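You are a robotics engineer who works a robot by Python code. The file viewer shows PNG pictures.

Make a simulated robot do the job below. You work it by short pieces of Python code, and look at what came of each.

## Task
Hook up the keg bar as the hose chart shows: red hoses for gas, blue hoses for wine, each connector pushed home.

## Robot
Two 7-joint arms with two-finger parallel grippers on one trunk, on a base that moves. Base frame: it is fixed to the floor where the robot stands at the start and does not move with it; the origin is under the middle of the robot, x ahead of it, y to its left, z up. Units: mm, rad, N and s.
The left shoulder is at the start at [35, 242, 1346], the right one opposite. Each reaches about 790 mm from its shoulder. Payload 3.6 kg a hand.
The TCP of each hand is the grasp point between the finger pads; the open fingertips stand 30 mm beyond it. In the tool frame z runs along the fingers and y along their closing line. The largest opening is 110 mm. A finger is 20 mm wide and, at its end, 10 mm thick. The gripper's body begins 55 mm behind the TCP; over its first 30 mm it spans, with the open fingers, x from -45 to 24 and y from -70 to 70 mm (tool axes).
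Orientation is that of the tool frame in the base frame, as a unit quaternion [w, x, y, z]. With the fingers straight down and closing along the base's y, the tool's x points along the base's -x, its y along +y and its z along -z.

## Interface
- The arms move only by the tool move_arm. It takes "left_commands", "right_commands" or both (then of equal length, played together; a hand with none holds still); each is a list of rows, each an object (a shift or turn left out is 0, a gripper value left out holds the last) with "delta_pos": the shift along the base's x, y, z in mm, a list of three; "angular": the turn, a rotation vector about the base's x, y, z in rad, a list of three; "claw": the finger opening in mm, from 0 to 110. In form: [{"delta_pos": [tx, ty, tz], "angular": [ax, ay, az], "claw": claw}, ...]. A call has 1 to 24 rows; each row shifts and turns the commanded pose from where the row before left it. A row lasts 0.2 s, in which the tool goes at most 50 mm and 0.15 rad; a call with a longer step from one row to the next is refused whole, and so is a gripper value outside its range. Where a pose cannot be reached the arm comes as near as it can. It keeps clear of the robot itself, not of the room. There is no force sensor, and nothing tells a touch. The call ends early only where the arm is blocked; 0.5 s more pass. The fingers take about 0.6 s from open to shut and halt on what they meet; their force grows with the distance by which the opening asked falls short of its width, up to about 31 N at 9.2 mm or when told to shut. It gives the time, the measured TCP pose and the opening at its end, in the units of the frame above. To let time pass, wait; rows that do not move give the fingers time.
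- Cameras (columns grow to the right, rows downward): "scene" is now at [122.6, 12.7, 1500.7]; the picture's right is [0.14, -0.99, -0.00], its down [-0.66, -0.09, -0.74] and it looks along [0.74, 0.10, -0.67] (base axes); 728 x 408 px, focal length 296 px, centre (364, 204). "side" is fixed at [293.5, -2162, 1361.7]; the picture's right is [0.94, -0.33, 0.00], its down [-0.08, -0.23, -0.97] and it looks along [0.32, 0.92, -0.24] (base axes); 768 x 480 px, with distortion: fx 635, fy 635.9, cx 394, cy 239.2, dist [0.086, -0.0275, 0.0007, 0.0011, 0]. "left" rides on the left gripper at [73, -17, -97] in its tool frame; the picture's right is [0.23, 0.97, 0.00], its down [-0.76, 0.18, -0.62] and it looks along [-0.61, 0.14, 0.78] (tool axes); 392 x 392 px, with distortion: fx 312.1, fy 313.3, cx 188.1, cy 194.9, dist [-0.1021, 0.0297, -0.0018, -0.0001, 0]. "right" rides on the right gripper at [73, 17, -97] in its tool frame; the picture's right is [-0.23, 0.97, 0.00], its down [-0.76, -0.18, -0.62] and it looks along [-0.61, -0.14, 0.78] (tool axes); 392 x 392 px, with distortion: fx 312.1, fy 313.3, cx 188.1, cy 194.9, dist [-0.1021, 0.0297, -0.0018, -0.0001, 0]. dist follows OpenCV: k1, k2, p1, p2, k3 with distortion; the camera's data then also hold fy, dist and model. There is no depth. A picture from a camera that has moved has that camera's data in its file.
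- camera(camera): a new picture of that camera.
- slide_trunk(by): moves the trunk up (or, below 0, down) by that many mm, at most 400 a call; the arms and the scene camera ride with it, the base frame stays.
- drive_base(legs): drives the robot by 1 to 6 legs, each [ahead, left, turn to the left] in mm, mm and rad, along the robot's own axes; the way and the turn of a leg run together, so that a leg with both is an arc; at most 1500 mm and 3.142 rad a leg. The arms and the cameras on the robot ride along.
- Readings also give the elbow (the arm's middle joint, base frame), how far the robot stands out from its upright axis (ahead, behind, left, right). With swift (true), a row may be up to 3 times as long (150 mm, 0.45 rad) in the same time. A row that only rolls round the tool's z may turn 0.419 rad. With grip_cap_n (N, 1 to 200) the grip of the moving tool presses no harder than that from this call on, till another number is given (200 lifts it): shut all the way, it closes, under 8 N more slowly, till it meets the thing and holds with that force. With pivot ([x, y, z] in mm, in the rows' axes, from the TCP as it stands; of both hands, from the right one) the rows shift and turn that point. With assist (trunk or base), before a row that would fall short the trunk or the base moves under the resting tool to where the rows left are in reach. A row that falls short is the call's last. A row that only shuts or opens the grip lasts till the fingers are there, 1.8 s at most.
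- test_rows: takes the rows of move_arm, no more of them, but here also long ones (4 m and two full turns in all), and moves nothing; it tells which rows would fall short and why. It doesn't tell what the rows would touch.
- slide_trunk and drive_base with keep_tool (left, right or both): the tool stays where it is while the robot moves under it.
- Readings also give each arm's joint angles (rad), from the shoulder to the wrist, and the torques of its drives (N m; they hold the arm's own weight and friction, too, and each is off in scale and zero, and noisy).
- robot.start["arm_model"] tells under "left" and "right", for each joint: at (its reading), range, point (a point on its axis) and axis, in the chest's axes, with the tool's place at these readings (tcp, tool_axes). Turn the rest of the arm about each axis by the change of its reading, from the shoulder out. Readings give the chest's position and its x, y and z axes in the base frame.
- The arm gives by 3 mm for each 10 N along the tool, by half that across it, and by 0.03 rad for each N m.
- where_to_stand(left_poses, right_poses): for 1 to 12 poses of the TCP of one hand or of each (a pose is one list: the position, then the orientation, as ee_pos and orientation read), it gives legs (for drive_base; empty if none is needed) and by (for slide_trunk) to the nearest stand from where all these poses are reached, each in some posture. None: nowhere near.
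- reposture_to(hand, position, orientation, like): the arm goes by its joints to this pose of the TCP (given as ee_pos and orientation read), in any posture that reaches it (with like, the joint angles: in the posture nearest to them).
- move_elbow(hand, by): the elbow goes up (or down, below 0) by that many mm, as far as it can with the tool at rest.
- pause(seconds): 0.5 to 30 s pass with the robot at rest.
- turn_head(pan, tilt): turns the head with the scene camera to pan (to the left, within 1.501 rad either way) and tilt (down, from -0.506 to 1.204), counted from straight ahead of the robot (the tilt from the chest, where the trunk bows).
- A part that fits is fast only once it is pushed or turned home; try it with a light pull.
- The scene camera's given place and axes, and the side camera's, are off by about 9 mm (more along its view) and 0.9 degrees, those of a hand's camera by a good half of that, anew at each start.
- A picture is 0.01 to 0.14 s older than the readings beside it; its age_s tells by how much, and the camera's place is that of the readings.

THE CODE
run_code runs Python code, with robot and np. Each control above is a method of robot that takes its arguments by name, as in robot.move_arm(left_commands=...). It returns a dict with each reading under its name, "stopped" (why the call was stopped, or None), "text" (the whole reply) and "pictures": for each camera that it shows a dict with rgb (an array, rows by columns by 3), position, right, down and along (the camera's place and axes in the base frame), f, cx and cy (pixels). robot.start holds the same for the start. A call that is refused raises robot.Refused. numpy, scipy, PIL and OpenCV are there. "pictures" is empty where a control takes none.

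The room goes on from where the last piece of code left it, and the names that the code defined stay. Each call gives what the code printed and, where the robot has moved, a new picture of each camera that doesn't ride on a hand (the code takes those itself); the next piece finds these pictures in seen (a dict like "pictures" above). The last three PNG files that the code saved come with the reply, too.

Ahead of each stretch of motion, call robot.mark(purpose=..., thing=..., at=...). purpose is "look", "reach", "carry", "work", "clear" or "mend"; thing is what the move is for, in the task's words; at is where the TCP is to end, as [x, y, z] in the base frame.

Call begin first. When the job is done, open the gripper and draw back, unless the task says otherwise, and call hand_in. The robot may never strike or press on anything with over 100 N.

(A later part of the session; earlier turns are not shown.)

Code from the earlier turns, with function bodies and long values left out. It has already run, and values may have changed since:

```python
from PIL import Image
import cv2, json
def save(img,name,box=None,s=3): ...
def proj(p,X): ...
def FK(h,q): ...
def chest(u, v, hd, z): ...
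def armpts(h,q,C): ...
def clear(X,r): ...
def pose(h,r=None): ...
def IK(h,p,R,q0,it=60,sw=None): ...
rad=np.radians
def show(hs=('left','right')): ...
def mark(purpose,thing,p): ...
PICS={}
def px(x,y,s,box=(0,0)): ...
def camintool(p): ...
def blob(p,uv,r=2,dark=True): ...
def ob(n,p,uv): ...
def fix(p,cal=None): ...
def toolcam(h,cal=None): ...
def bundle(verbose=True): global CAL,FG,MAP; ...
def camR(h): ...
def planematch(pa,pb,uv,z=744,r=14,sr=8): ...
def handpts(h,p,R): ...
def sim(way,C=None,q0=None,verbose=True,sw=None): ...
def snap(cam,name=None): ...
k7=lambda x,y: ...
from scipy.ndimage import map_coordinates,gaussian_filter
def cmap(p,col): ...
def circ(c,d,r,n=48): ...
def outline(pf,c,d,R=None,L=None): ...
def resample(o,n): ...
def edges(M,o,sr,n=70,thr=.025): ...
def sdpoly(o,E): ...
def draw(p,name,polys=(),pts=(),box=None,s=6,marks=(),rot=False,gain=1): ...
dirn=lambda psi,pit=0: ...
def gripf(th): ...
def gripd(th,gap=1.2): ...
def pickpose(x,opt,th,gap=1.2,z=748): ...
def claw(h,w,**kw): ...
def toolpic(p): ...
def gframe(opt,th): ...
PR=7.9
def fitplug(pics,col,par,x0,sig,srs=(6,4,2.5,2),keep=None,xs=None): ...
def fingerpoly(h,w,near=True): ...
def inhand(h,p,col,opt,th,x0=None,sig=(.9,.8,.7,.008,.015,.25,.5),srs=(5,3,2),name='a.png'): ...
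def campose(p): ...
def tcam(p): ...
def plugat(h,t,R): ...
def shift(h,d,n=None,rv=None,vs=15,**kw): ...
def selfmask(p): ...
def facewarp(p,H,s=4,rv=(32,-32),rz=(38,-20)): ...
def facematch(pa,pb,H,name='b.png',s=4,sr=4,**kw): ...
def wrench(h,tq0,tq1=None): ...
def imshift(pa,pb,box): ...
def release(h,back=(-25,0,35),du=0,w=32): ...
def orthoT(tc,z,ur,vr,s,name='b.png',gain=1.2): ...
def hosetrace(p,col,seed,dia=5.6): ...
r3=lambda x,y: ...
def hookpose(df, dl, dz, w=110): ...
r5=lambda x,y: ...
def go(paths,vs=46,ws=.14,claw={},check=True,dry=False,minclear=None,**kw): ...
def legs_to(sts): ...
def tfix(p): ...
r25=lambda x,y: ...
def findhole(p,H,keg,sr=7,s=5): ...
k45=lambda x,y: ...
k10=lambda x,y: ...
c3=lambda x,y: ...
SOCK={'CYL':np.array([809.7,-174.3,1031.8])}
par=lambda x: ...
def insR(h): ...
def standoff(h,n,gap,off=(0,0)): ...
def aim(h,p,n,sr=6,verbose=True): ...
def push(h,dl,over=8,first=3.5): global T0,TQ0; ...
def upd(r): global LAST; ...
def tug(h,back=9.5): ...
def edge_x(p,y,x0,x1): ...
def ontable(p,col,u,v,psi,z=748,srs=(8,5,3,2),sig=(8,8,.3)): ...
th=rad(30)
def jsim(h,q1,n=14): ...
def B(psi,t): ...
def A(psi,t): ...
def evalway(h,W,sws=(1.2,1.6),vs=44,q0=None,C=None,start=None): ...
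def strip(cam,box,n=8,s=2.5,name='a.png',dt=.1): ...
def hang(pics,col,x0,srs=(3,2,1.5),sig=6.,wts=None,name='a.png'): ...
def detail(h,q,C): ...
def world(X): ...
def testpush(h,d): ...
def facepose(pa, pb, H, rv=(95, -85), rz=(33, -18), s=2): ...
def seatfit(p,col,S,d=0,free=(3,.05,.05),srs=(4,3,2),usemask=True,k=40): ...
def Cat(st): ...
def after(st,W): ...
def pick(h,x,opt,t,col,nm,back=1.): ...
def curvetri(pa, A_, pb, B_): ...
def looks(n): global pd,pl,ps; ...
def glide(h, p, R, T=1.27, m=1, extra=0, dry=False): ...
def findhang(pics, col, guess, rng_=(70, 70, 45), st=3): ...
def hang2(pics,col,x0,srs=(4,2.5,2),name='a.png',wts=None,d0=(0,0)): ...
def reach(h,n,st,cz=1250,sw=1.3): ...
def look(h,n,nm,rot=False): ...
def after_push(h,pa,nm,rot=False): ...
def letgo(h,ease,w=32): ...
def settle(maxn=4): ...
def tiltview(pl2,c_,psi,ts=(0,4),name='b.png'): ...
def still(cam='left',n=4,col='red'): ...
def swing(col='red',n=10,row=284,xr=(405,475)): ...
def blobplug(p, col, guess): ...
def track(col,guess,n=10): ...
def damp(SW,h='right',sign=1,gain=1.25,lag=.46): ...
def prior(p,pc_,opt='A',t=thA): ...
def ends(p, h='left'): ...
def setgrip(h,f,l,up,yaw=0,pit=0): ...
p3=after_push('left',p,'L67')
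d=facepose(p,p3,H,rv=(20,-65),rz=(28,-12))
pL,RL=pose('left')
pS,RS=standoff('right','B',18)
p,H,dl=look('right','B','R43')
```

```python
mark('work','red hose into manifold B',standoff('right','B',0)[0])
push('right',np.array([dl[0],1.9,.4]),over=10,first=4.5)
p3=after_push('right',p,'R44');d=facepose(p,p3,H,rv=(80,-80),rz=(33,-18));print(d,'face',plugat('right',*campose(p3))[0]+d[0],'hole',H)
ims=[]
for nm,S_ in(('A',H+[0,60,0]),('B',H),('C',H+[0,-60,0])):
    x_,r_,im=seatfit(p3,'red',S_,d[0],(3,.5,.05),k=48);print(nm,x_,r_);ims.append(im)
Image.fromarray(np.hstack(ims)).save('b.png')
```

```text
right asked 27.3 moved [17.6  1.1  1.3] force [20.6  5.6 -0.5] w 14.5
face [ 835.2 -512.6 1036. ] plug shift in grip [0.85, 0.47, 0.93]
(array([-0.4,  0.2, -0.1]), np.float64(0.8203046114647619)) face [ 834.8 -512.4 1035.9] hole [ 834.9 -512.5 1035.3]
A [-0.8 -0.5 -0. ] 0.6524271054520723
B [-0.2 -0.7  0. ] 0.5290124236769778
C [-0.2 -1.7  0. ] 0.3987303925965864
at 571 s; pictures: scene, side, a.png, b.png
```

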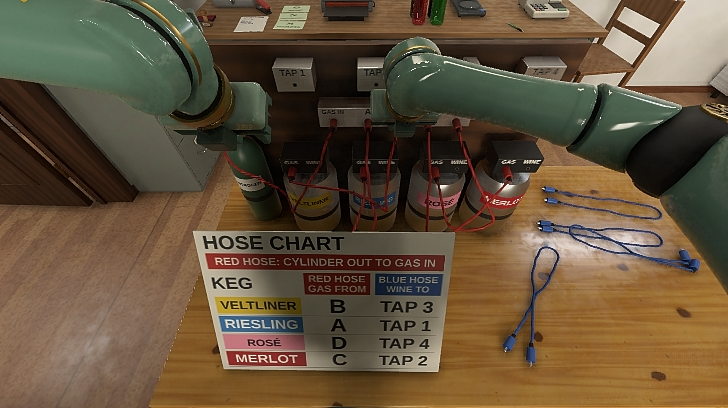

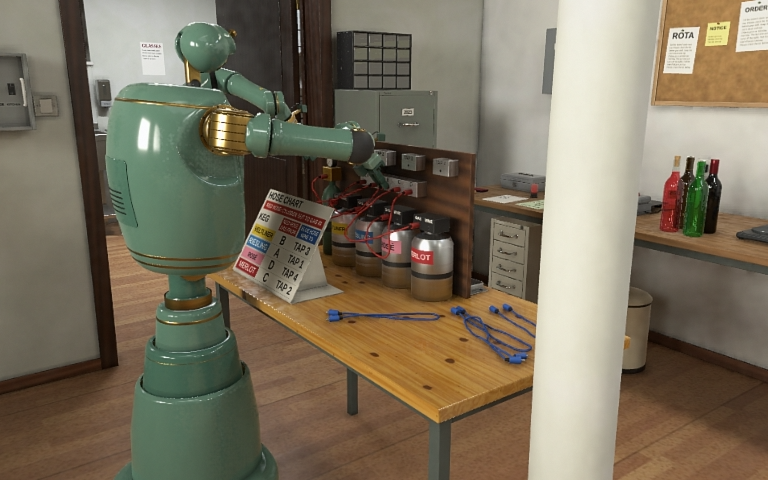

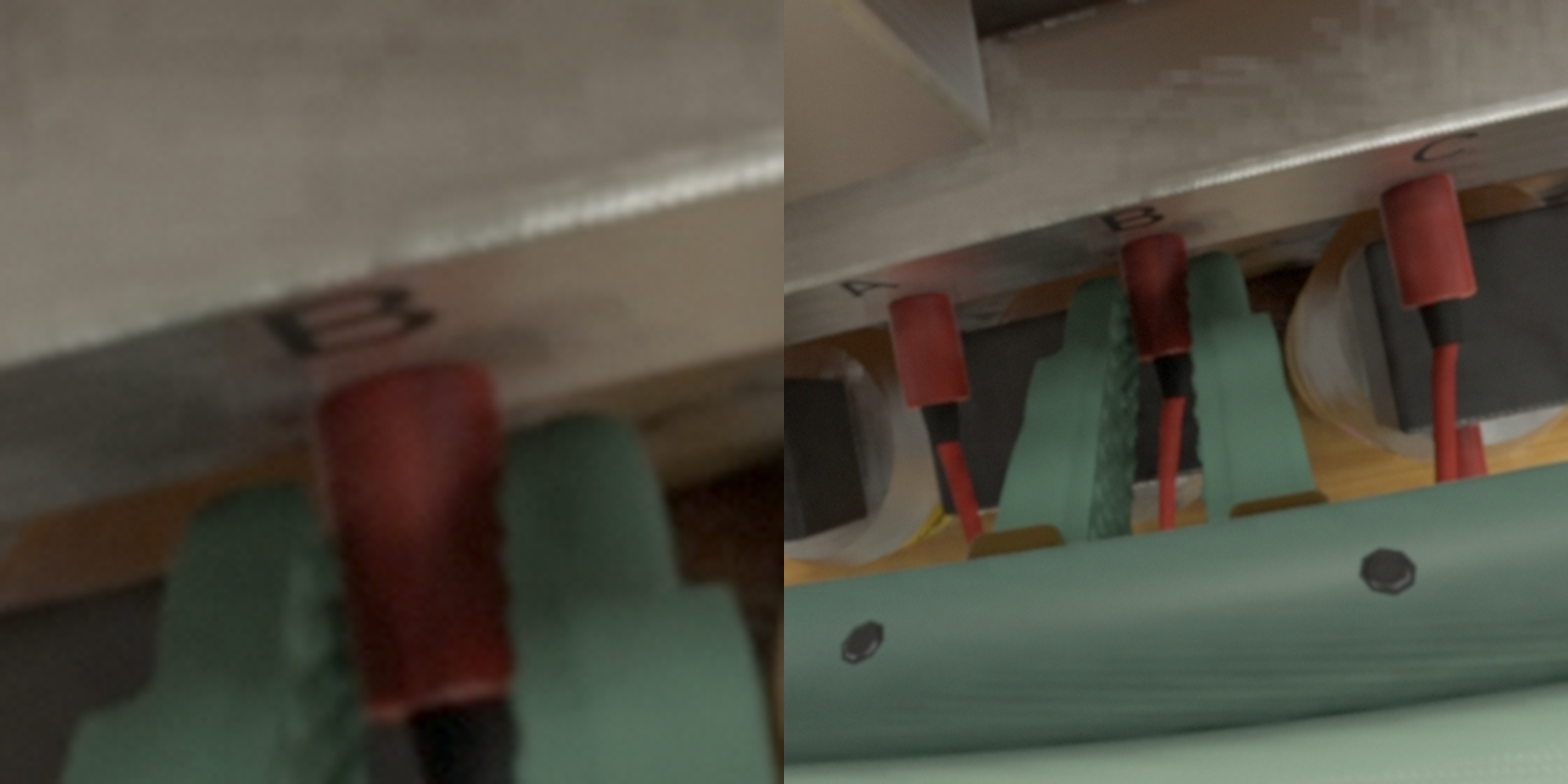

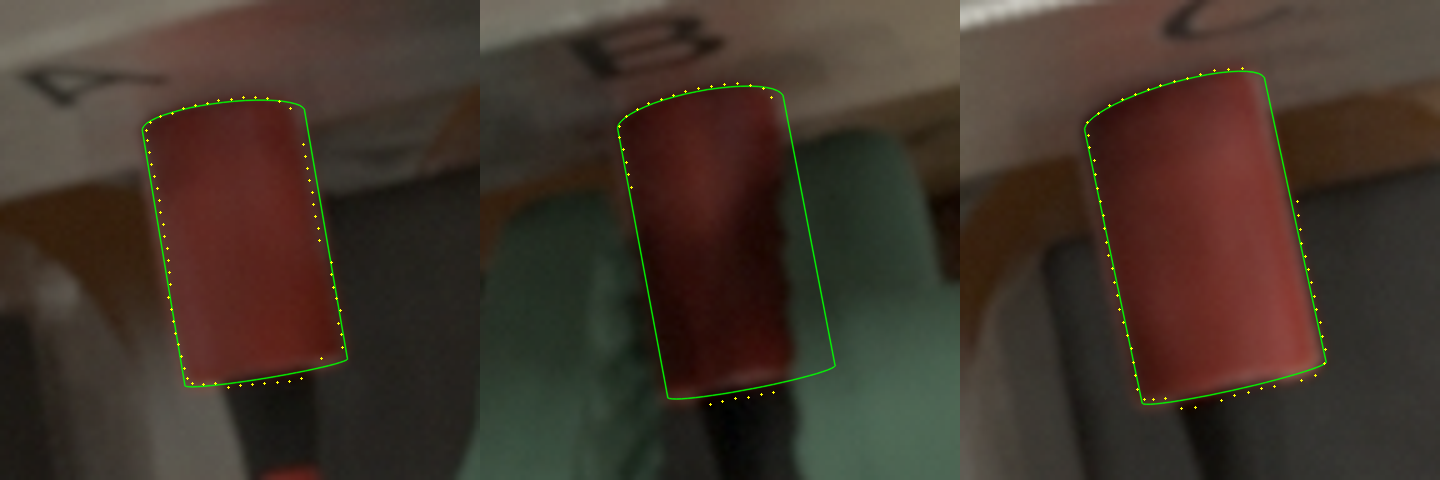

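```python
mark('clear','red hose at manifold B',[690,-560,1130])
letgo('right',9.7)
p4=snap('right','R45')
def gaps(p,col,S_list,ztop,u0):
    tc=tcam(p);I=np.asarray(p['rgb'],float);L=I.mean(2);M=cmap(p,col);out=[]
    for S_ in S_list:
        us=np.arange(u0-8,u0+8,.05);prof_=np.mean([map_coordinates(L,proj(tc,np.stack([us,0*us+S_[1]+l,0*us+ztop],1)).T[::-1],order=3) for l in np.arange(-14,15,2)],0);pr=gaussian_filter(prof_,4)-gaussian_filter(prof_,30);ue=us[20+pr[20:-20].argmax()]
        us=np.arange(u0-32,u0+6,.05);e=tc['position'][1]-S_[1];a_=np.arctan2(e,tc['position'][2]-S_[2]);pts=lambda an:np.stack([us,0*us+S_[1]+PR*np.sin(an),0*us+S_[2]+PR*np.cos(an)],1)
        m=np.mean([map_coordinates(M,proj(tc,pts(a_+k)).T[::-1],order=3) for k in(-.25,0,.25)],0);g=np.gradient(gaussian_filter(m,5));uf=us[480+g[480:].argmin()]
        lum=np.mean([map_coordinates(L,proj(tc,pts(a_+k)).T[::-1],order=3) for k in(-.2,0,.2)],0);g2=np.gradient(gaussian_filter(lum,4));ur=us[10+g2[10:260].argmax()]
        out.append((round(ue,2),round(uf-ue,2),round(ur-ue,2)))
    return out
for k in('R43','R44','R45'): print(k,gaps(PICS[k],'red',[SOCK[n] for n in'ABC'],1069,835))
print('L58',gaps(PICS['L58'],'red',[SOCK[n] for n in'CD'],1069,835))
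draw(p4,'a.png',box=(20,40,392,240),s=4,gain=1.4)
```

```text
right open 31.5 [ 801.  -511.8 1058.4]
R43 [(np.float64(834.35), np.float64(0.1), np.float64(-26.5)), (np.float64(834.6), np.float64(-2.3), np.float64(-27.45)), (np.float64(835.05), np.float64(-0.2), np.float64(-27.0))]
R44 [(np.float64(835.1), np.float64(-0.35), np.float64(-26.8)), (np.float64(835.35), np.float64(-0.0), np.float64(-26.6)), (np.float64(835.75), np.float64(-0.75), np.float64(-27.1))]
R45 [(np.float64(834.65), np.float64(-0.4), np.float64(-26.8)), (np.float64(834.75), np.float64(-0.0), np.float64(-26.55)), (np.float64(835.2), np.float64(-0.7), np.float64(-27.05))]
L58 [(np.float64(835.95), np.float64(-0.45), np.float64(-26.55)), (np.float64(836.2), np.float64(-0.3), np.float64(-26.3))]
at 572 s; pictures: scene, side, a.png
```

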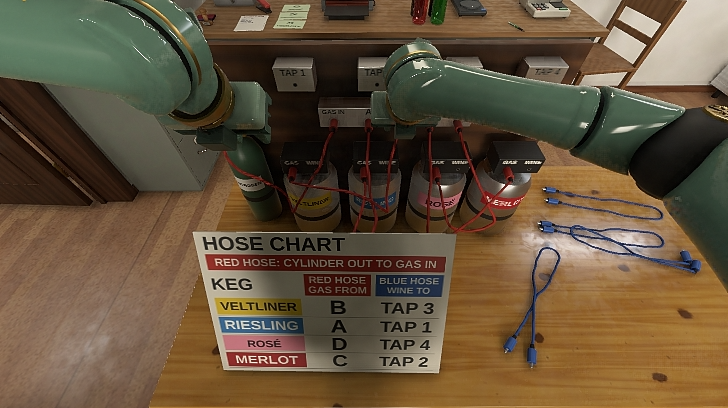

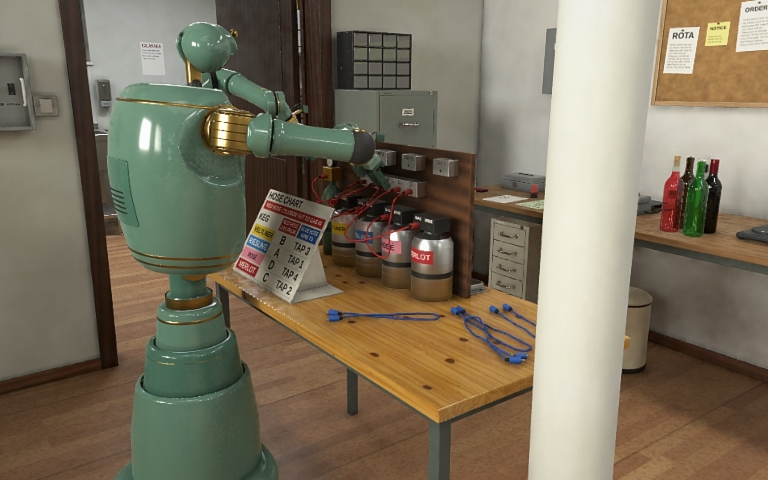

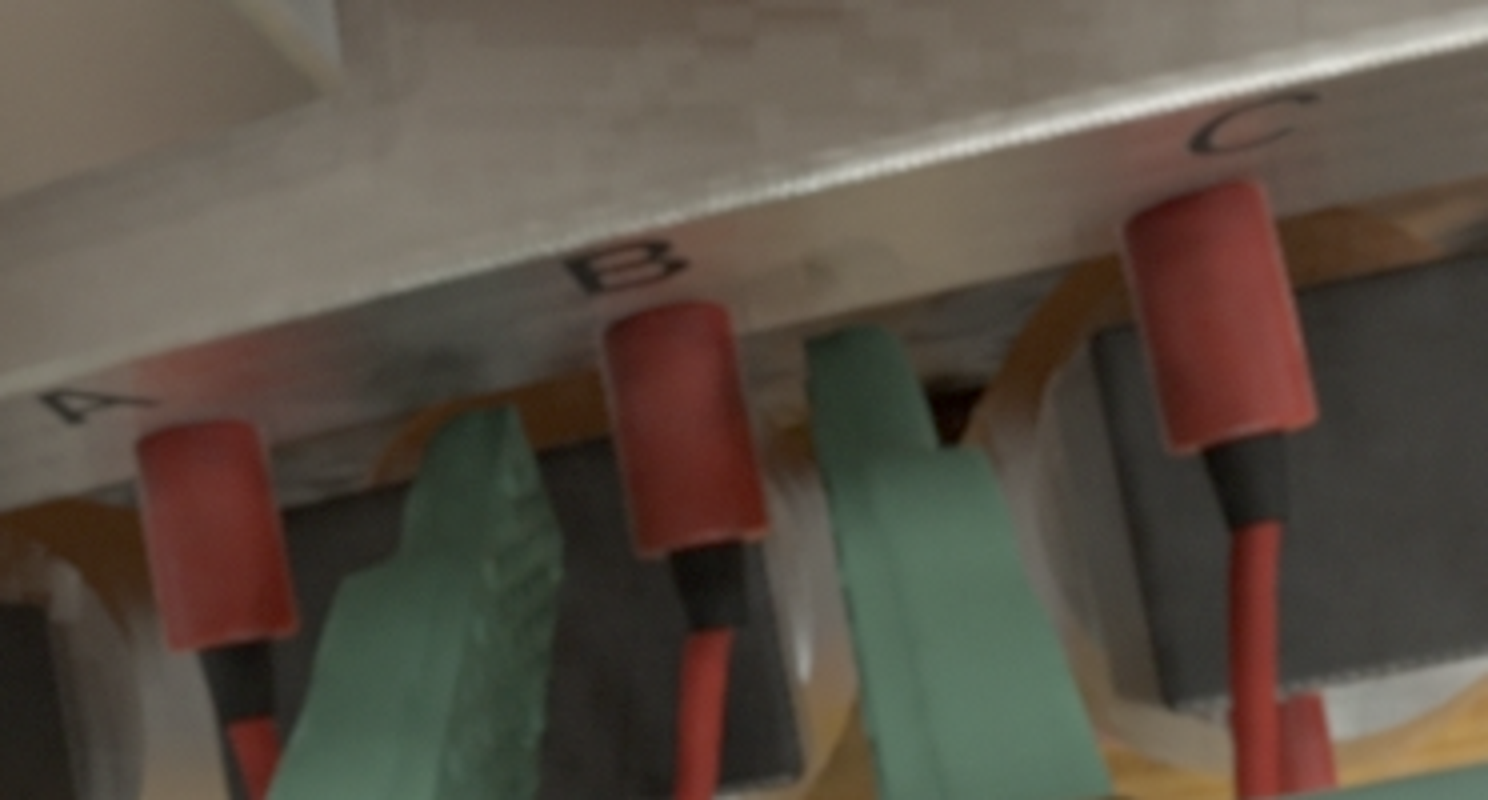

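```python
Ck=chest(212,-790,0,1247);q0=np.array([1.86,0.83,-1.04,2.14,2.15,-2.33,-1.11])
P_=FK('right',q0)[2];print('links',[round(np.linalg.norm(P_[i+1]-P_[i])) for i in range(6)],'shoulder',Ck[1]@P_[1]+Ck[0],'tcp-wrist',np.linalg.norm(FK('right',q0)[0]-P_[5]))
for opt,f_ in(('A',A),('B',B)):
  for u_,t_ in((640,44),(640,60),(660,75)):
    o=[]
    for sw_ in(1.2,1.6):
        qq=q0.copy();qq[6]=-1.1 if opt=='A' else 1.8;q,ok=IK('right',Ck[1].T@(np.array([u_,-985,1455.])-Ck[0]),Ck[1].T@f_(0,t_),qq,80,sw_);o.append((ok,np.round(q,2).tolist(),clear(*armpts('right',q,Ck)[:2])))
    print(opt,u_,t_,o)
ps=snap('scene','S35');orthoT(tfix(PICS['S33']),745,(400,950),(-700,-1310),2,'b.png')
```

```text
links [68, 94, 220, 97, 196, 55] shoulder [  246.5 -1031.6  1246.5] tcp-wrist 189.97282430966766
A 640 44 [(False, [2.08, 0.59, -0.94, 1.72, 2.65, -2.84, -0.86], (151, 'pillar')), (True, [2.42, 0.71, -1.41, 1.72, 2.39, -2.18, -1.35], (159, 'pillar'))]
A 640 60 [(True, [1.99, 0.65, -0.87, 1.96, 2.21, -2.6, -1.05], (135, 'pillar')), (True, [2.37, 0.79, -1.36, 1.96, 2.05, -2.02, -1.33], (144, 'pillar'))]
A 660 75 [(True, [1.87, 0.7, -0.85, 2.11, 1.72, -2.31, -1.27], (122, 'pillar')), (True, [2.29, 0.85, -1.37, 2.11, 1.66, -1.86, -1.33], (131, 'pillar'))]
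B 640 44 [(False, [2.08, 0.59, -0.94, 1.72, 2.65, -2.84, 2.28], (151, 'pillar')), (True, [2.42, 0.7, -1.41, 1.72, 2.39, -2.18, 1.79], (159, 'pillar'))]
B 640 60 [(True, [1.99, 0.65, -0.87, 1.96, 2.21, -2.6, 2.09], (135, 'pillar')), (True, [2.37, 0.79, -1.36, 1.96, 2.05, -2.02, 1.81], (144, 'pillar'))]
B 660 75 [(True, [1.87, 0.7, -0.85, 2.11, 1.72, -2.31, 1.87], (122, 'pillar')), (True, [2.29, 0.85, -1.37, 2.11, 1.66, -1.86, 1.81], (131, 'pillar'))]
at 572 s; pictures: b.png
```

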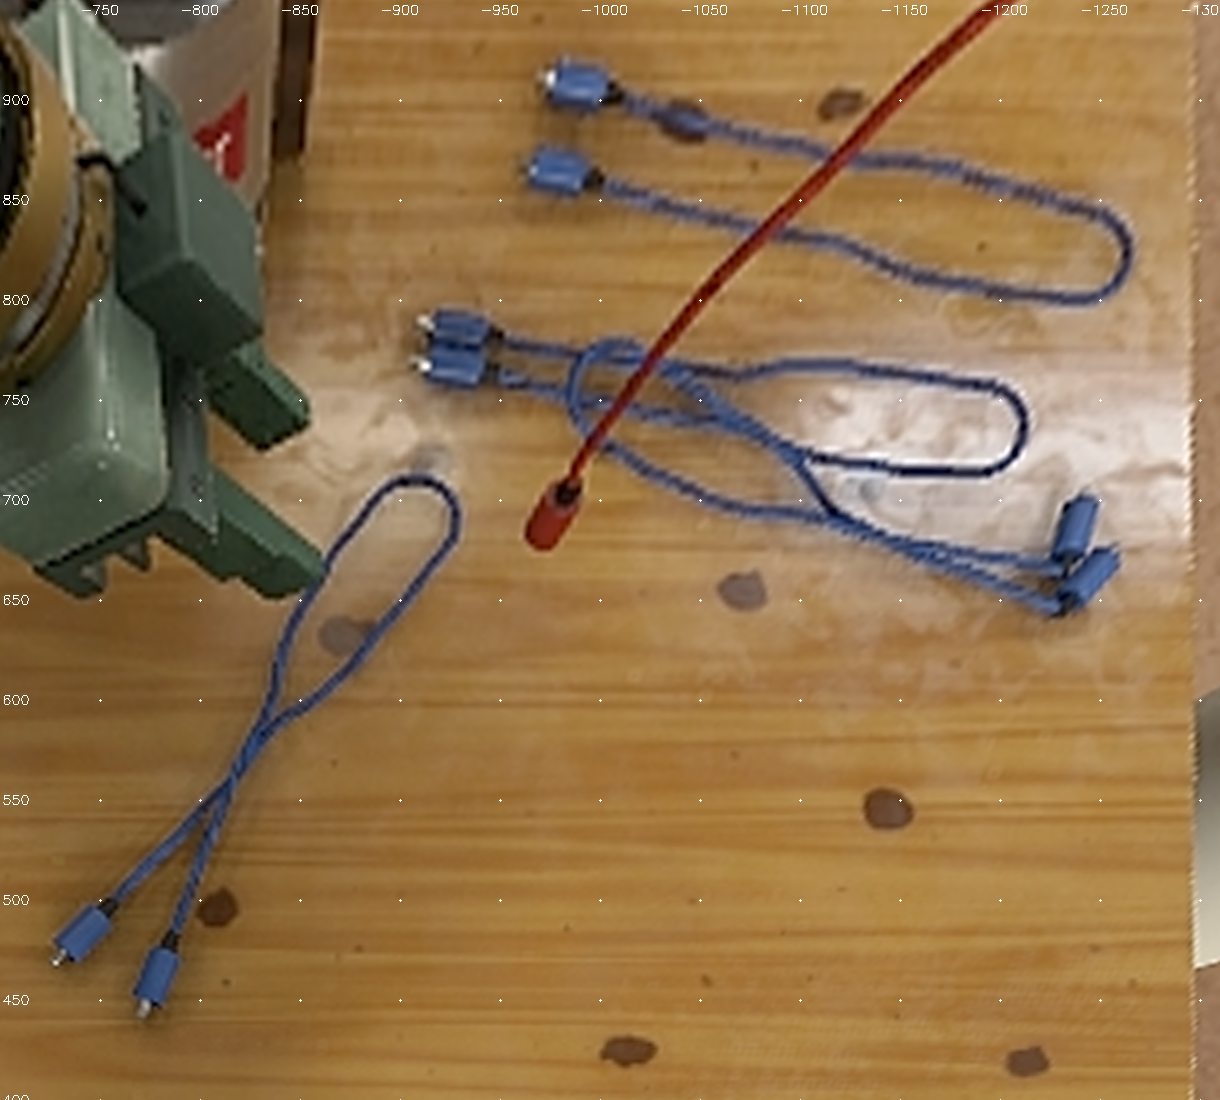

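```python
pR,RR=pose('right');stK=[190,-790,0]
go({'right':[(pR+[-30,0,42],RR),([700,-530,1130],A(-8,25)),([620,-540,1130],A(-20,0))]},vs=44)
mark('reach','blue hose (Rose WINE to tap 4), first connector',[472,-784,772])
upd(robot.drive_base(legs=legs_to([stK])));show()
ps=snap('scene','S36');x,O,E,res=ontable(ps,'blue',459,-779,rad(160));print(x,np.degrees(x[2]),res);draw(ps,'a.png',[O],[E],(310,300,410,390),8)
pg,Rg=pickpose(x,'B',th);hv=pg-Rg[:,2]*22+[0,0,24]
W={'right':[(hv+[30,-20,80],B(np.degrees(x[2]),22)),(hv,Rg)]};go(W,dry=True)
```

```text
right rows 8 bad [] clear (36, 'taps', 0) maxdq 0.24 q [1.7, 0.5, -1.36, 1.87, 2.46, -2.22, -0.63] elbow [ 536.8 -810.4 1258.4]
arm-arm 108
right at [ 622.2 -542.3 1131.1] err [ 2.2 -2.3  1.1] rot err [-0.1 -0.1  0.1] w 31.5
t 577.3 stand [189.747, -798.101, 0.007] chest [ 228.1 -797.2 1245.7]
left [ 669.  -630.4 1135.2] yaw of y 0.2 tilt 34.8 w 32.1 q [2.26, 0.72, -2.07, 2.19, 1.63, -1.38, -1.21] sw 2.00 elbow [ 459.3 -365.2 1370.4] (156, 'chart')
right [ 620.4 -894.4 1131. ] yaw of y -19.8 tilt 0.0 w 31.5 q [1.86, 0.52, -1.55, 1.86, 2.42, -2.0, -0.79] sw 1.66 elbow [  527.9 -1165.8  1298.1] (153, 'pillar')
[ 461.8 -779.     2.8] 159.07693595972714 0.10528760250761497
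right rows 9 bad [] clear (105, 'table', 9) maxdq 0.11 q [1.25, 0.22, -1.92, 1.54, 2.06, -1.26, -1.19] elbow [  528.1 -1077.6  1107.7]
arm-arm 110
at 577 s; pictures: scene, side, a.png
```

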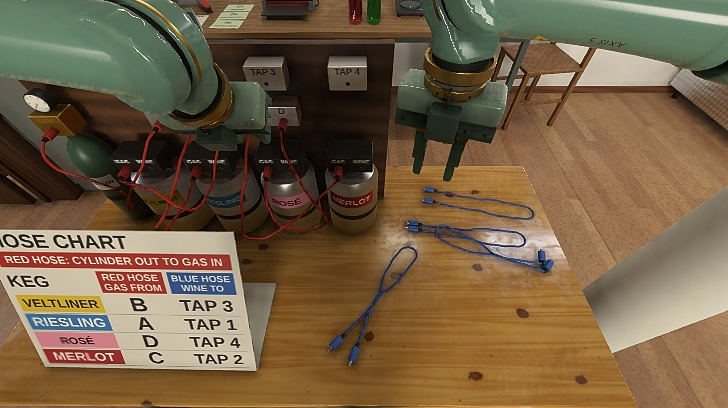

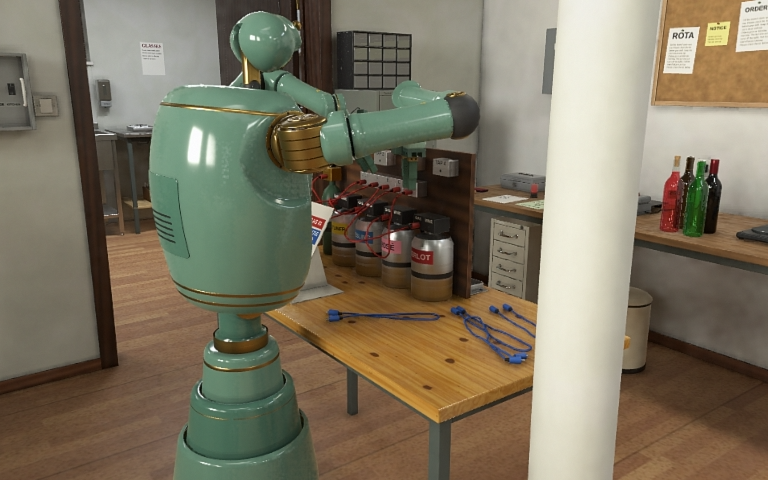

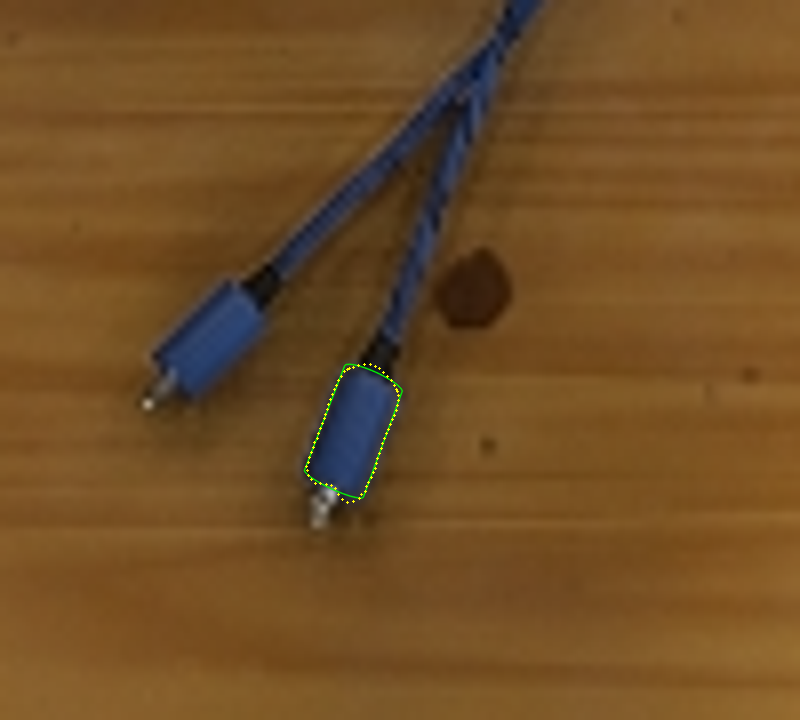

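```python
go(W,vs=46,check=False);show(('right',))
p=snap('right','R46');x,O,E,res=ontable(p,'blue',*x);print(x,np.degrees(x[2]),res,len(E))
draw(p,'a.png',[O],[E],None,2.5,gain=1.2)
```

```text
right at [ 485.  -789.5  815.4] err [-0.2 -1.6  0.2] rot err [0.  0.  0.2] w 31.5
t 579.6 stand [189.742, -797.785, 0.007] chest [ 227.2 -798.1 1245.4]
right [ 485.  -789.5  815.4] yaw of y -20.7 tilt -30.0 w 31.5 q [1.04, 0.26, -1.64, 1.54, 1.94, -1.54, -1.09] sw 1.35 elbow [  494.7 -1091.5  1058.7] (105, 'table')
[ 461.5 -779.2    2.8] 159.6711729518581 0.16531776505952303 54
at 580 s; pictures: scene, side, a.png
```

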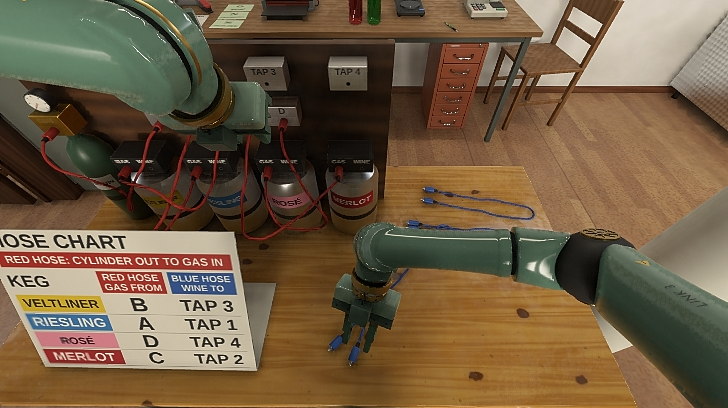

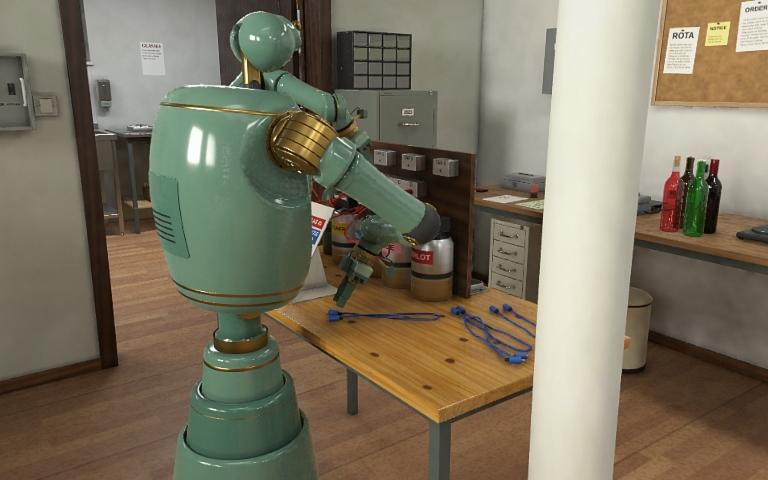

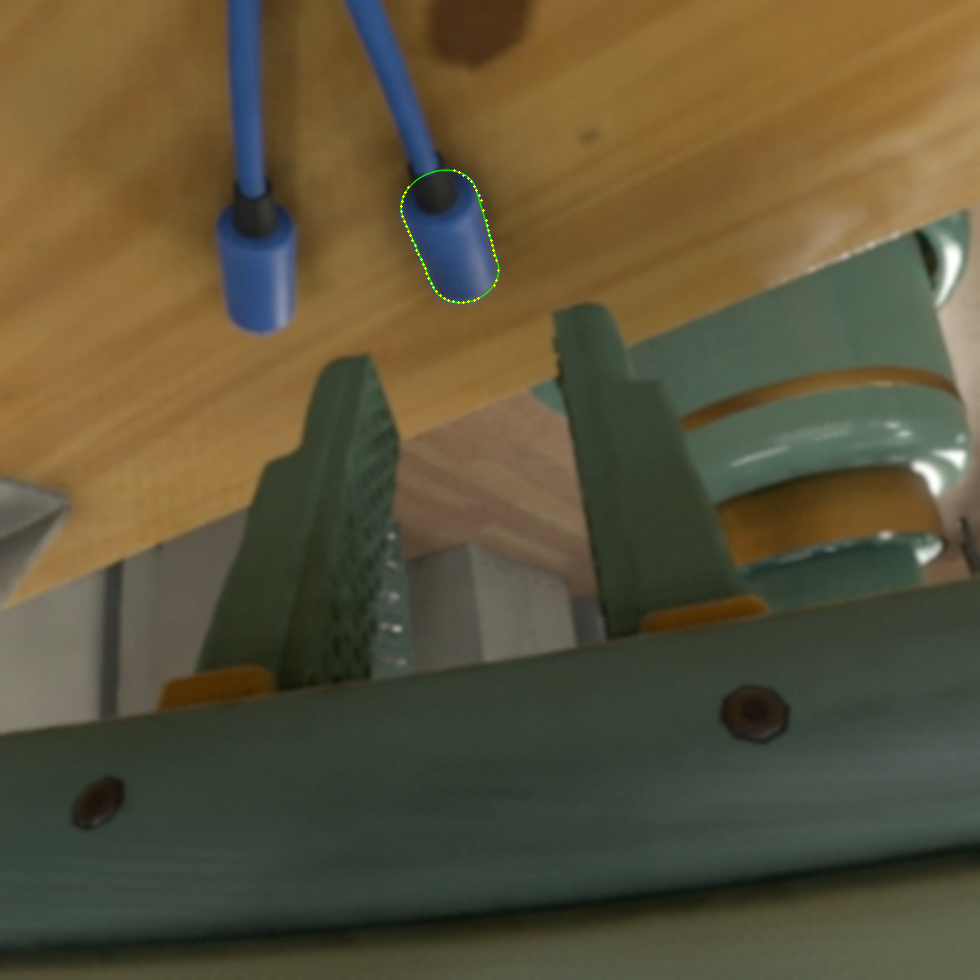

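```python
p=pick('right',x,'B',th,'blue','R47',back=1.5)
Image.open('a.png').save('d.png')
pg,Rg=pose('right')
mark('carry','blue hose (Rose WINE to tap 4)',[645,-985,1455])
W={'right':[(pg+[15,-10,80],B(155,30)),([575,-890,1030],B(105,25)),([625,-955,1200],B(50,35)),([645,-975,1310],B(15,48))]}
go(W,vs=44);show(('right',))
W={'right':[([645,-980,1380],B(6,55)),([645,-985,1455],B(0,60))],'left':[([610,-700,1115],B(-140,0)),([560,-810,1010],B(-80,35))]}
go(W,vs=30,claw={'left':38});show()
looks('68')
```

```text
right rows 3 bad [] clear (62, 'table', 3) maxdq 0.04 q [0.98, 0.21, -1.68, 1.41, 1.88, -1.46, -1.19] elbow [  485.4 -1075.   1042.6]
arm-arm 182
right at [ 477.2 -783.4  772.3] err [1.1 1.2 0.1] rot err [ 0.   0.2 -0. ] w 31.5
right width 14.7
right in hand f,l,up [ 17.6  -0.1 -26.5] prior [ 18.3   0.  -25.7] yaw,pitch [ 0.4 -0.3] R,L [ 7.8 25.6] res 0.50 37
right rows 21 bad [] clear (64, 'table', 0) maxdq 0.18 q [1.86, 0.87, -1.04, 2.19, 1.99, -2.0, 1.67] elbow [  461.6 -1261.7  1299.2]
arm-arm 159
right at [ 642.9 -971.4 1308.2] err [-2.1  3.6 -1.8] rot err [ 0.1 -0.2 -0. ] w 14.7
t 585.9 stand [189.742, -797.785, 0.007] chest [ 227.3 -798.2 1245.4]
right [ 642.9 -971.4 1308.2] yaw of y -165.0 tilt -48.2 w 14.7 q [2.19, 0.95, -1.43, 2.21, 1.94, -1.69, 1.59] sw 1.57 elbow [  427.2 -1275.8  1348.2] (107, 'pillar')
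right rows 16 bad [] clear (106, 'pillar', 0) maxdq 0.03 q [2.35, 0.75, -1.26, 1.94, 2.06, -2.12, 1.86] elbow [  435.8 -1231.6  1405.1]
left rows 16 bad [] clear (97, 'chart', 14) maxdq 0.27 q [1.88, 0.45, -2.07, 2.14, 1.39, -0.63, 0.62] elbow [ 533.5 -442.2 1291.5]
arm-arm 186
right at [ 644.7 -985.4 1454. ] err [-0.3 -0.4 -1. ] rot err [ 0.   0.2 -0.1] w 14.7
left at [ 558.7 -808.8 1009.7] err [-1.3  1.2 -0.3] rot err [ 0.3  0.3 -0. ] w 38.2
t 590.0 stand [189.742, -797.785, 0.007] chest [ 227.8 -796.6 1248.2]
left [ 558.7 -808.8 1009.7] yaw of y 100.0 tilt -34.7 w 38.2 q [1.98, 0.39, -2.18, 2.14, 1.33, -0.51, 0.67] sw 2.13 elbow [ 532.1 -456.7 1320.6] (108, 'chart')
right [ 644.7 -985.4 1454. ] yaw of y 179.9 tilt -59.8 w 14.7 q [2.49, 0.78, -1.45, 1.94, 2.04, -1.95, 1.79] sw 1.70 elbow [  407.5 -1235.7  1423.8] (145, 'pillar')
at 591 s; pictures: scene, side, a.png, b.png, c.png
```

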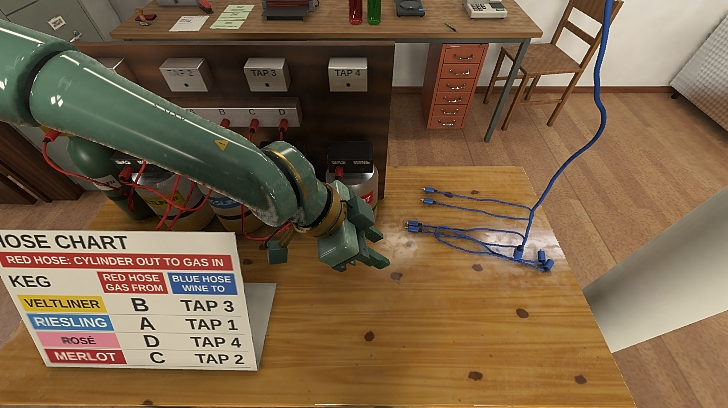

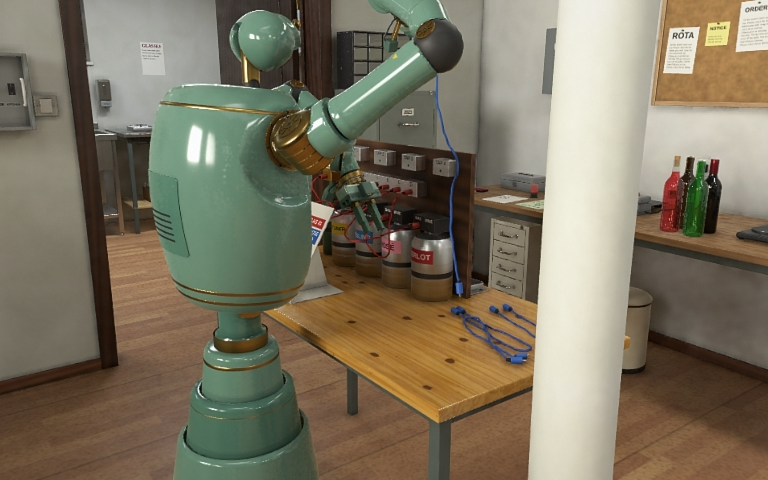

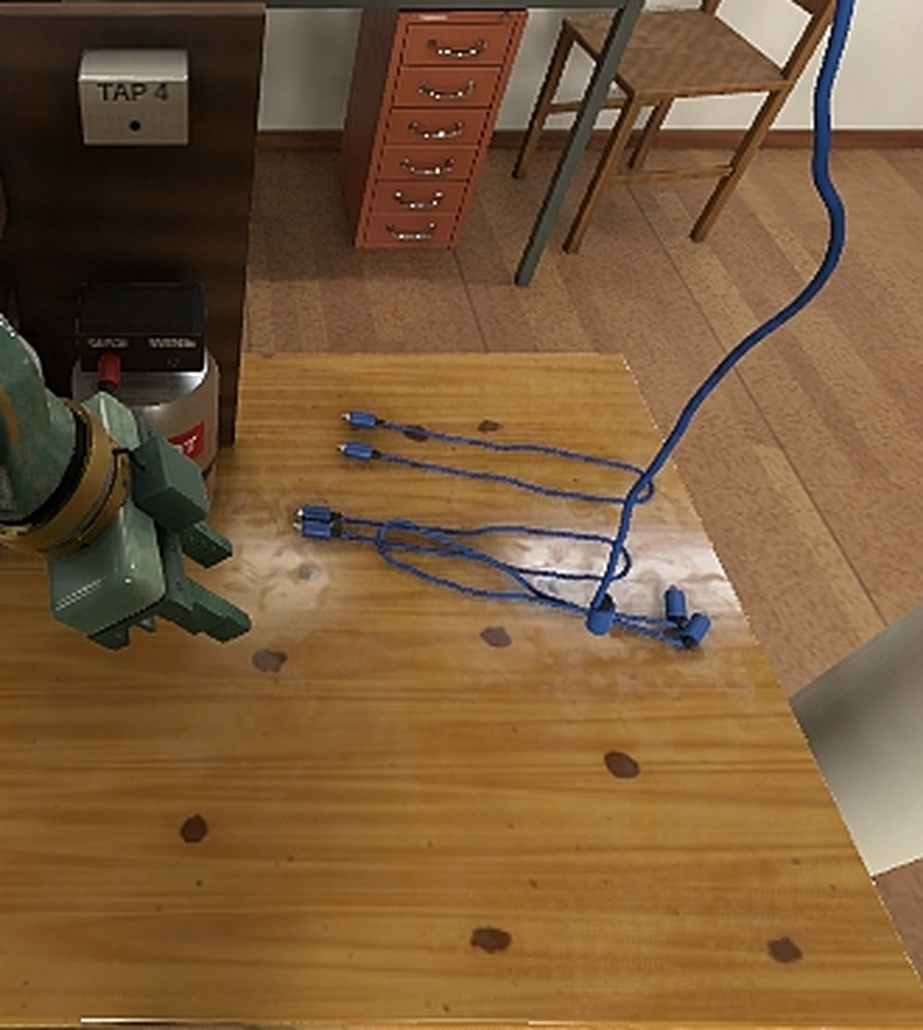

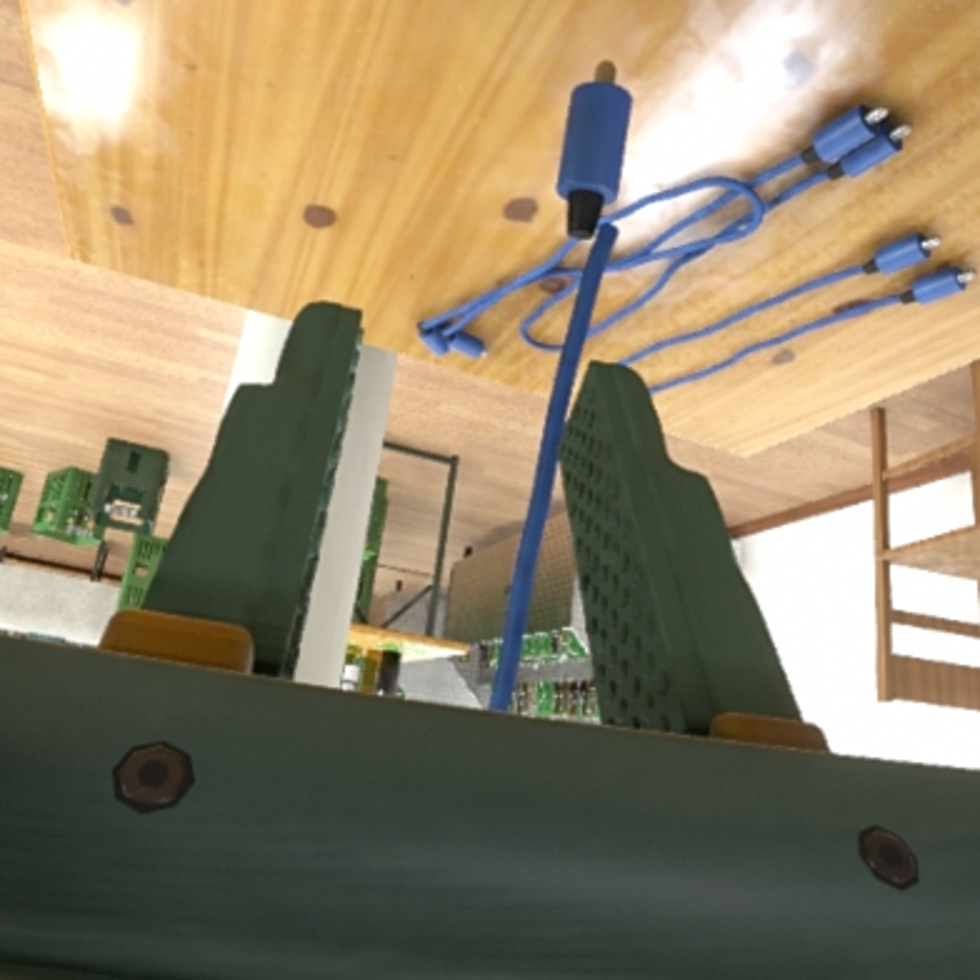

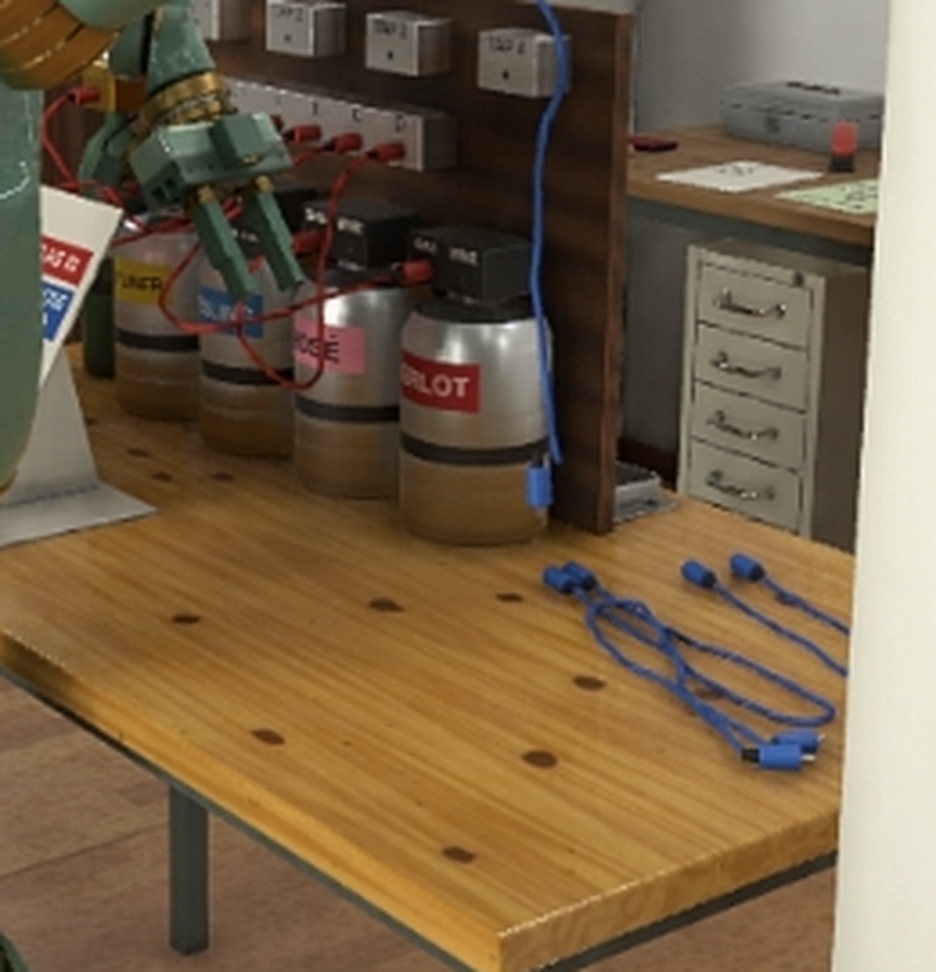

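```python
def track(col,guess,n=10,pr=(1.1,1.7)):
    S=[]
    for i in range(n):
        t=upd(robot.pause(seconds=.5))['time'];p=snap('left');S.append((t,p))
    T=np.array([t-p['age_s'] for t,p in S]);X=np.array([blobplug(p,col,guess) for t,p in S]);best=None
    for per in np.arange(*pr,.002):
        w=2*np.pi/per;M=np.stack([np.ones(n),np.cos(w*(T-T[-1])),np.sin(w*(T-T[-1]))],1);c,*_=np.linalg.lstsq(M,X,rcond=None);e=np.sqrt(((M@c-X)[:,:2]**2).sum(1).mean())
        if best is None or e<best[0]: best=(e,per,c)
    e,per,c=best;print('rms %.1f period %.3f'%(e,per),'centre',c[0],'cos',c[1],'sin',c[2],'range',np.ptp(X,axis=0))
    ims=[p['rgb'][20:200,130:300] for t,p in S[:8]];save(np.vstack([np.hstack(ims[:len(ims)//2]),np.hstack(ims[len(ims)//2:])]),'a.png',None,2);return dict(per=per,c=c,t0=T[-1],T=T,X=X)
upd(robot.pause(seconds=30));upd(robot.pause(seconds=10));SW=track('blue',[615,-985,880],8)
```

```text
rms 1.4 period 1.214 centre [ 609.5 -977.8  876.9] cos [-0.2  0.7  0.5] sin [ 0.6 -1.8 -1.3] range [1.9 5.9 4.2]
at 639 s; pictures: scene, side, a.png
```

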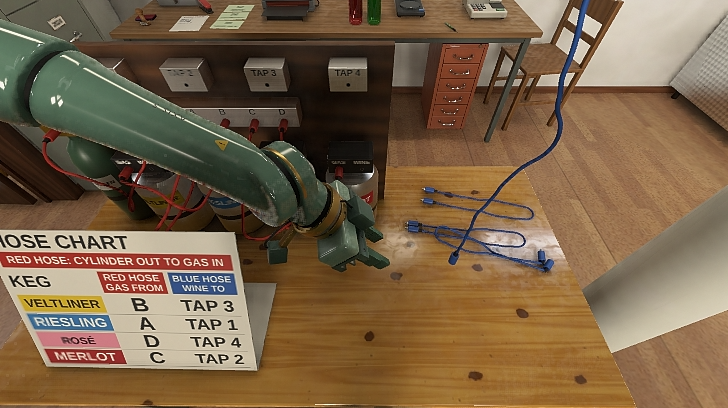

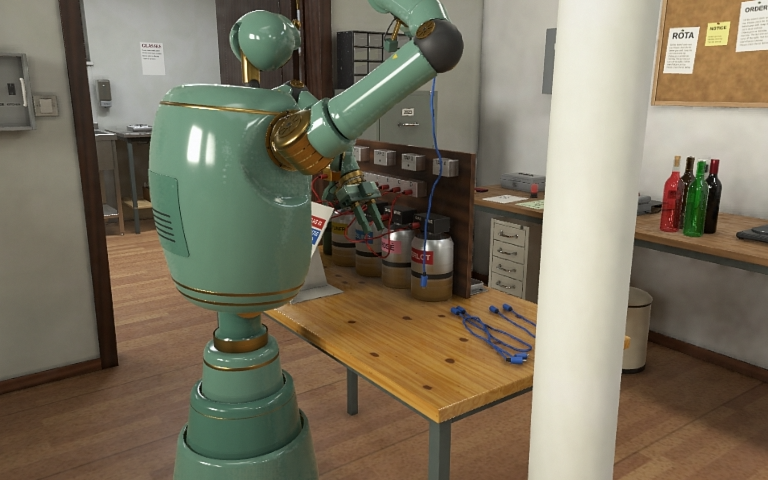

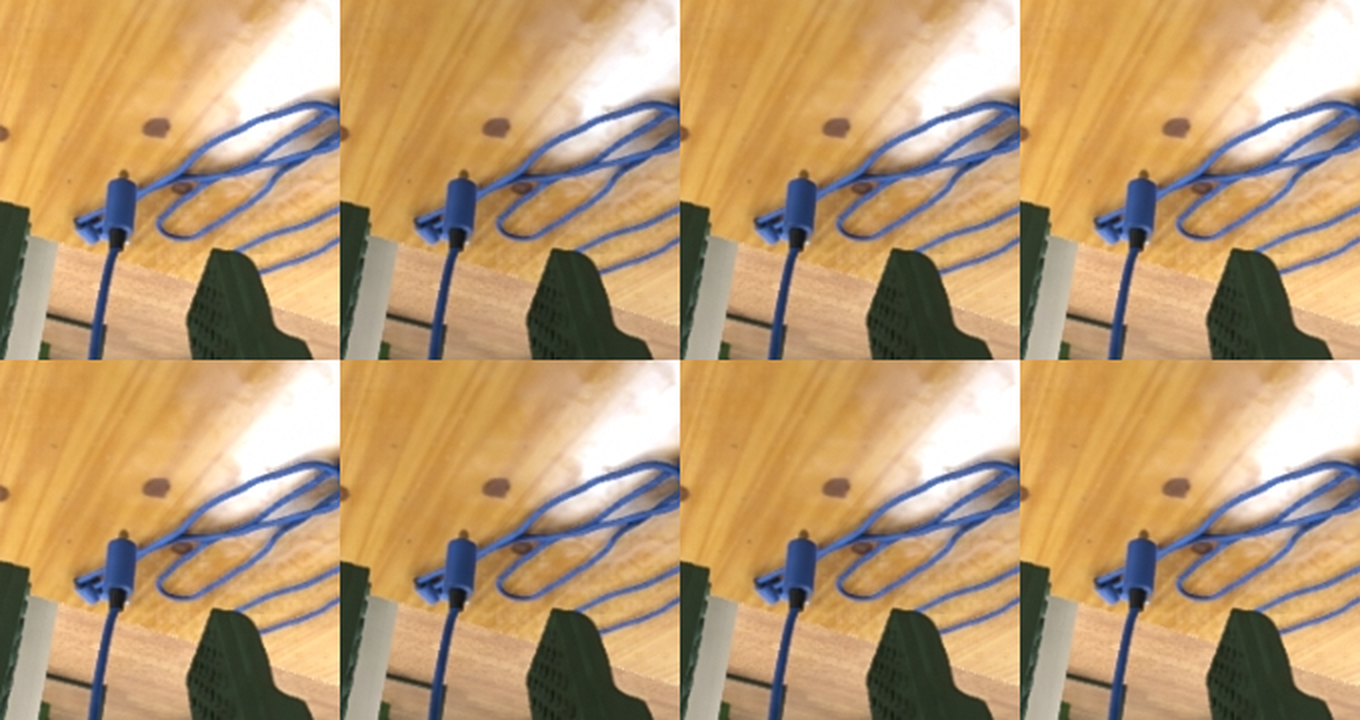

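```python
import inspect
show()
```

```text
t 638.6 stand [189.742, -797.785, 0.007] chest [ 227.9 -796.5 1248.2]
left [ 560.5 -810.3 1008.8] yaw of y 100.0 tilt -34.8 w 38.2 q [1.98, 0.39, -2.18, 2.14, 1.33, -0.51, 0.67] sw 2.13 elbow [ 533.6 -457.7 1320.4] (108, 'chart')
right [ 644.8 -985.3 1453.8] yaw of y 179.9 tilt -59.8 w 14.6 q [2.49, 0.78, -1.45, 1.94, 2.04, -1.95, 1.79] sw 1.70 elbow [  407.5 -1235.7  1423.8] (145, 'pillar')
at 639 s; pictures: none, as the robot has not moved
```

```python
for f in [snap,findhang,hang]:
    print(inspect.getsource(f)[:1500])
pl=snap('left');pd=snap('side');ps=snap('scene')
Image.fromarray(np.hstack([cv2.resize(pl['rgb'],(784,784))])).save('a.png')
Image.fromarray(cv2.resize(ps['rgb'],(1456,816))).save('b.png')
Image.fromarray(cv2.resize(pd['rgb'],(1536,960))).save('c.png')
```

```text
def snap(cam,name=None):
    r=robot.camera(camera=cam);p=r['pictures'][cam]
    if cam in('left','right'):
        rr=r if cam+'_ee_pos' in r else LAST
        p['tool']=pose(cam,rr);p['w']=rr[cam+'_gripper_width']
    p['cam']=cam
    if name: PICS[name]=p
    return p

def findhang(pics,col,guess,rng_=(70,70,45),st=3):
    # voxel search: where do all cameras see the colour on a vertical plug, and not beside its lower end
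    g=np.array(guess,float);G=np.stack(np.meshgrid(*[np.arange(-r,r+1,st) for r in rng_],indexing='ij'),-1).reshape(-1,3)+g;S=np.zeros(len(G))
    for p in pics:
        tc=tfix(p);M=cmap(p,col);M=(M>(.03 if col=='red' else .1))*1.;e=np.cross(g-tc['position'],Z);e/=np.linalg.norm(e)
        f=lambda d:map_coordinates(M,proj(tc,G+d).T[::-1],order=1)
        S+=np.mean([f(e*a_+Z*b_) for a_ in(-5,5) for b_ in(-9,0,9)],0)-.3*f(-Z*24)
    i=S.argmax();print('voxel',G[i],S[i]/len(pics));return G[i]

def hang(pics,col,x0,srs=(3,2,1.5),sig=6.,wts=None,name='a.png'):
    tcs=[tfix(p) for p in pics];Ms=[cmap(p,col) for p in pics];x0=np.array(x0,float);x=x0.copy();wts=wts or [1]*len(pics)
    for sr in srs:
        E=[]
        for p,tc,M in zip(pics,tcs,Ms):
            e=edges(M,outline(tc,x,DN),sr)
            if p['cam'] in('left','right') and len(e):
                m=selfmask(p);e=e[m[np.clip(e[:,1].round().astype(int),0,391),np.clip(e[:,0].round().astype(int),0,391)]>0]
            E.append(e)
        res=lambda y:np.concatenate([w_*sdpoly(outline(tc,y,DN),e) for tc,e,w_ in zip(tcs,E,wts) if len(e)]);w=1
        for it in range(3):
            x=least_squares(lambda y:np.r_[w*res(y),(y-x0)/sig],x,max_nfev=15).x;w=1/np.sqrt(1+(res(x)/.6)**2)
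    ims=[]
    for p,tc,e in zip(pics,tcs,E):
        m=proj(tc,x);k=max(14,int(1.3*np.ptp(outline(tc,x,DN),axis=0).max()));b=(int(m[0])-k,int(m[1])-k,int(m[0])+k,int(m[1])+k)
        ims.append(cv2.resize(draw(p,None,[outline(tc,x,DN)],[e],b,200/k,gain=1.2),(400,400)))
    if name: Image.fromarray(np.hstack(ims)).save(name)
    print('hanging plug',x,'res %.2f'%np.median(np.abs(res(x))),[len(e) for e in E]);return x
at 639 s; pictures: a.png, b.png, c.png
```

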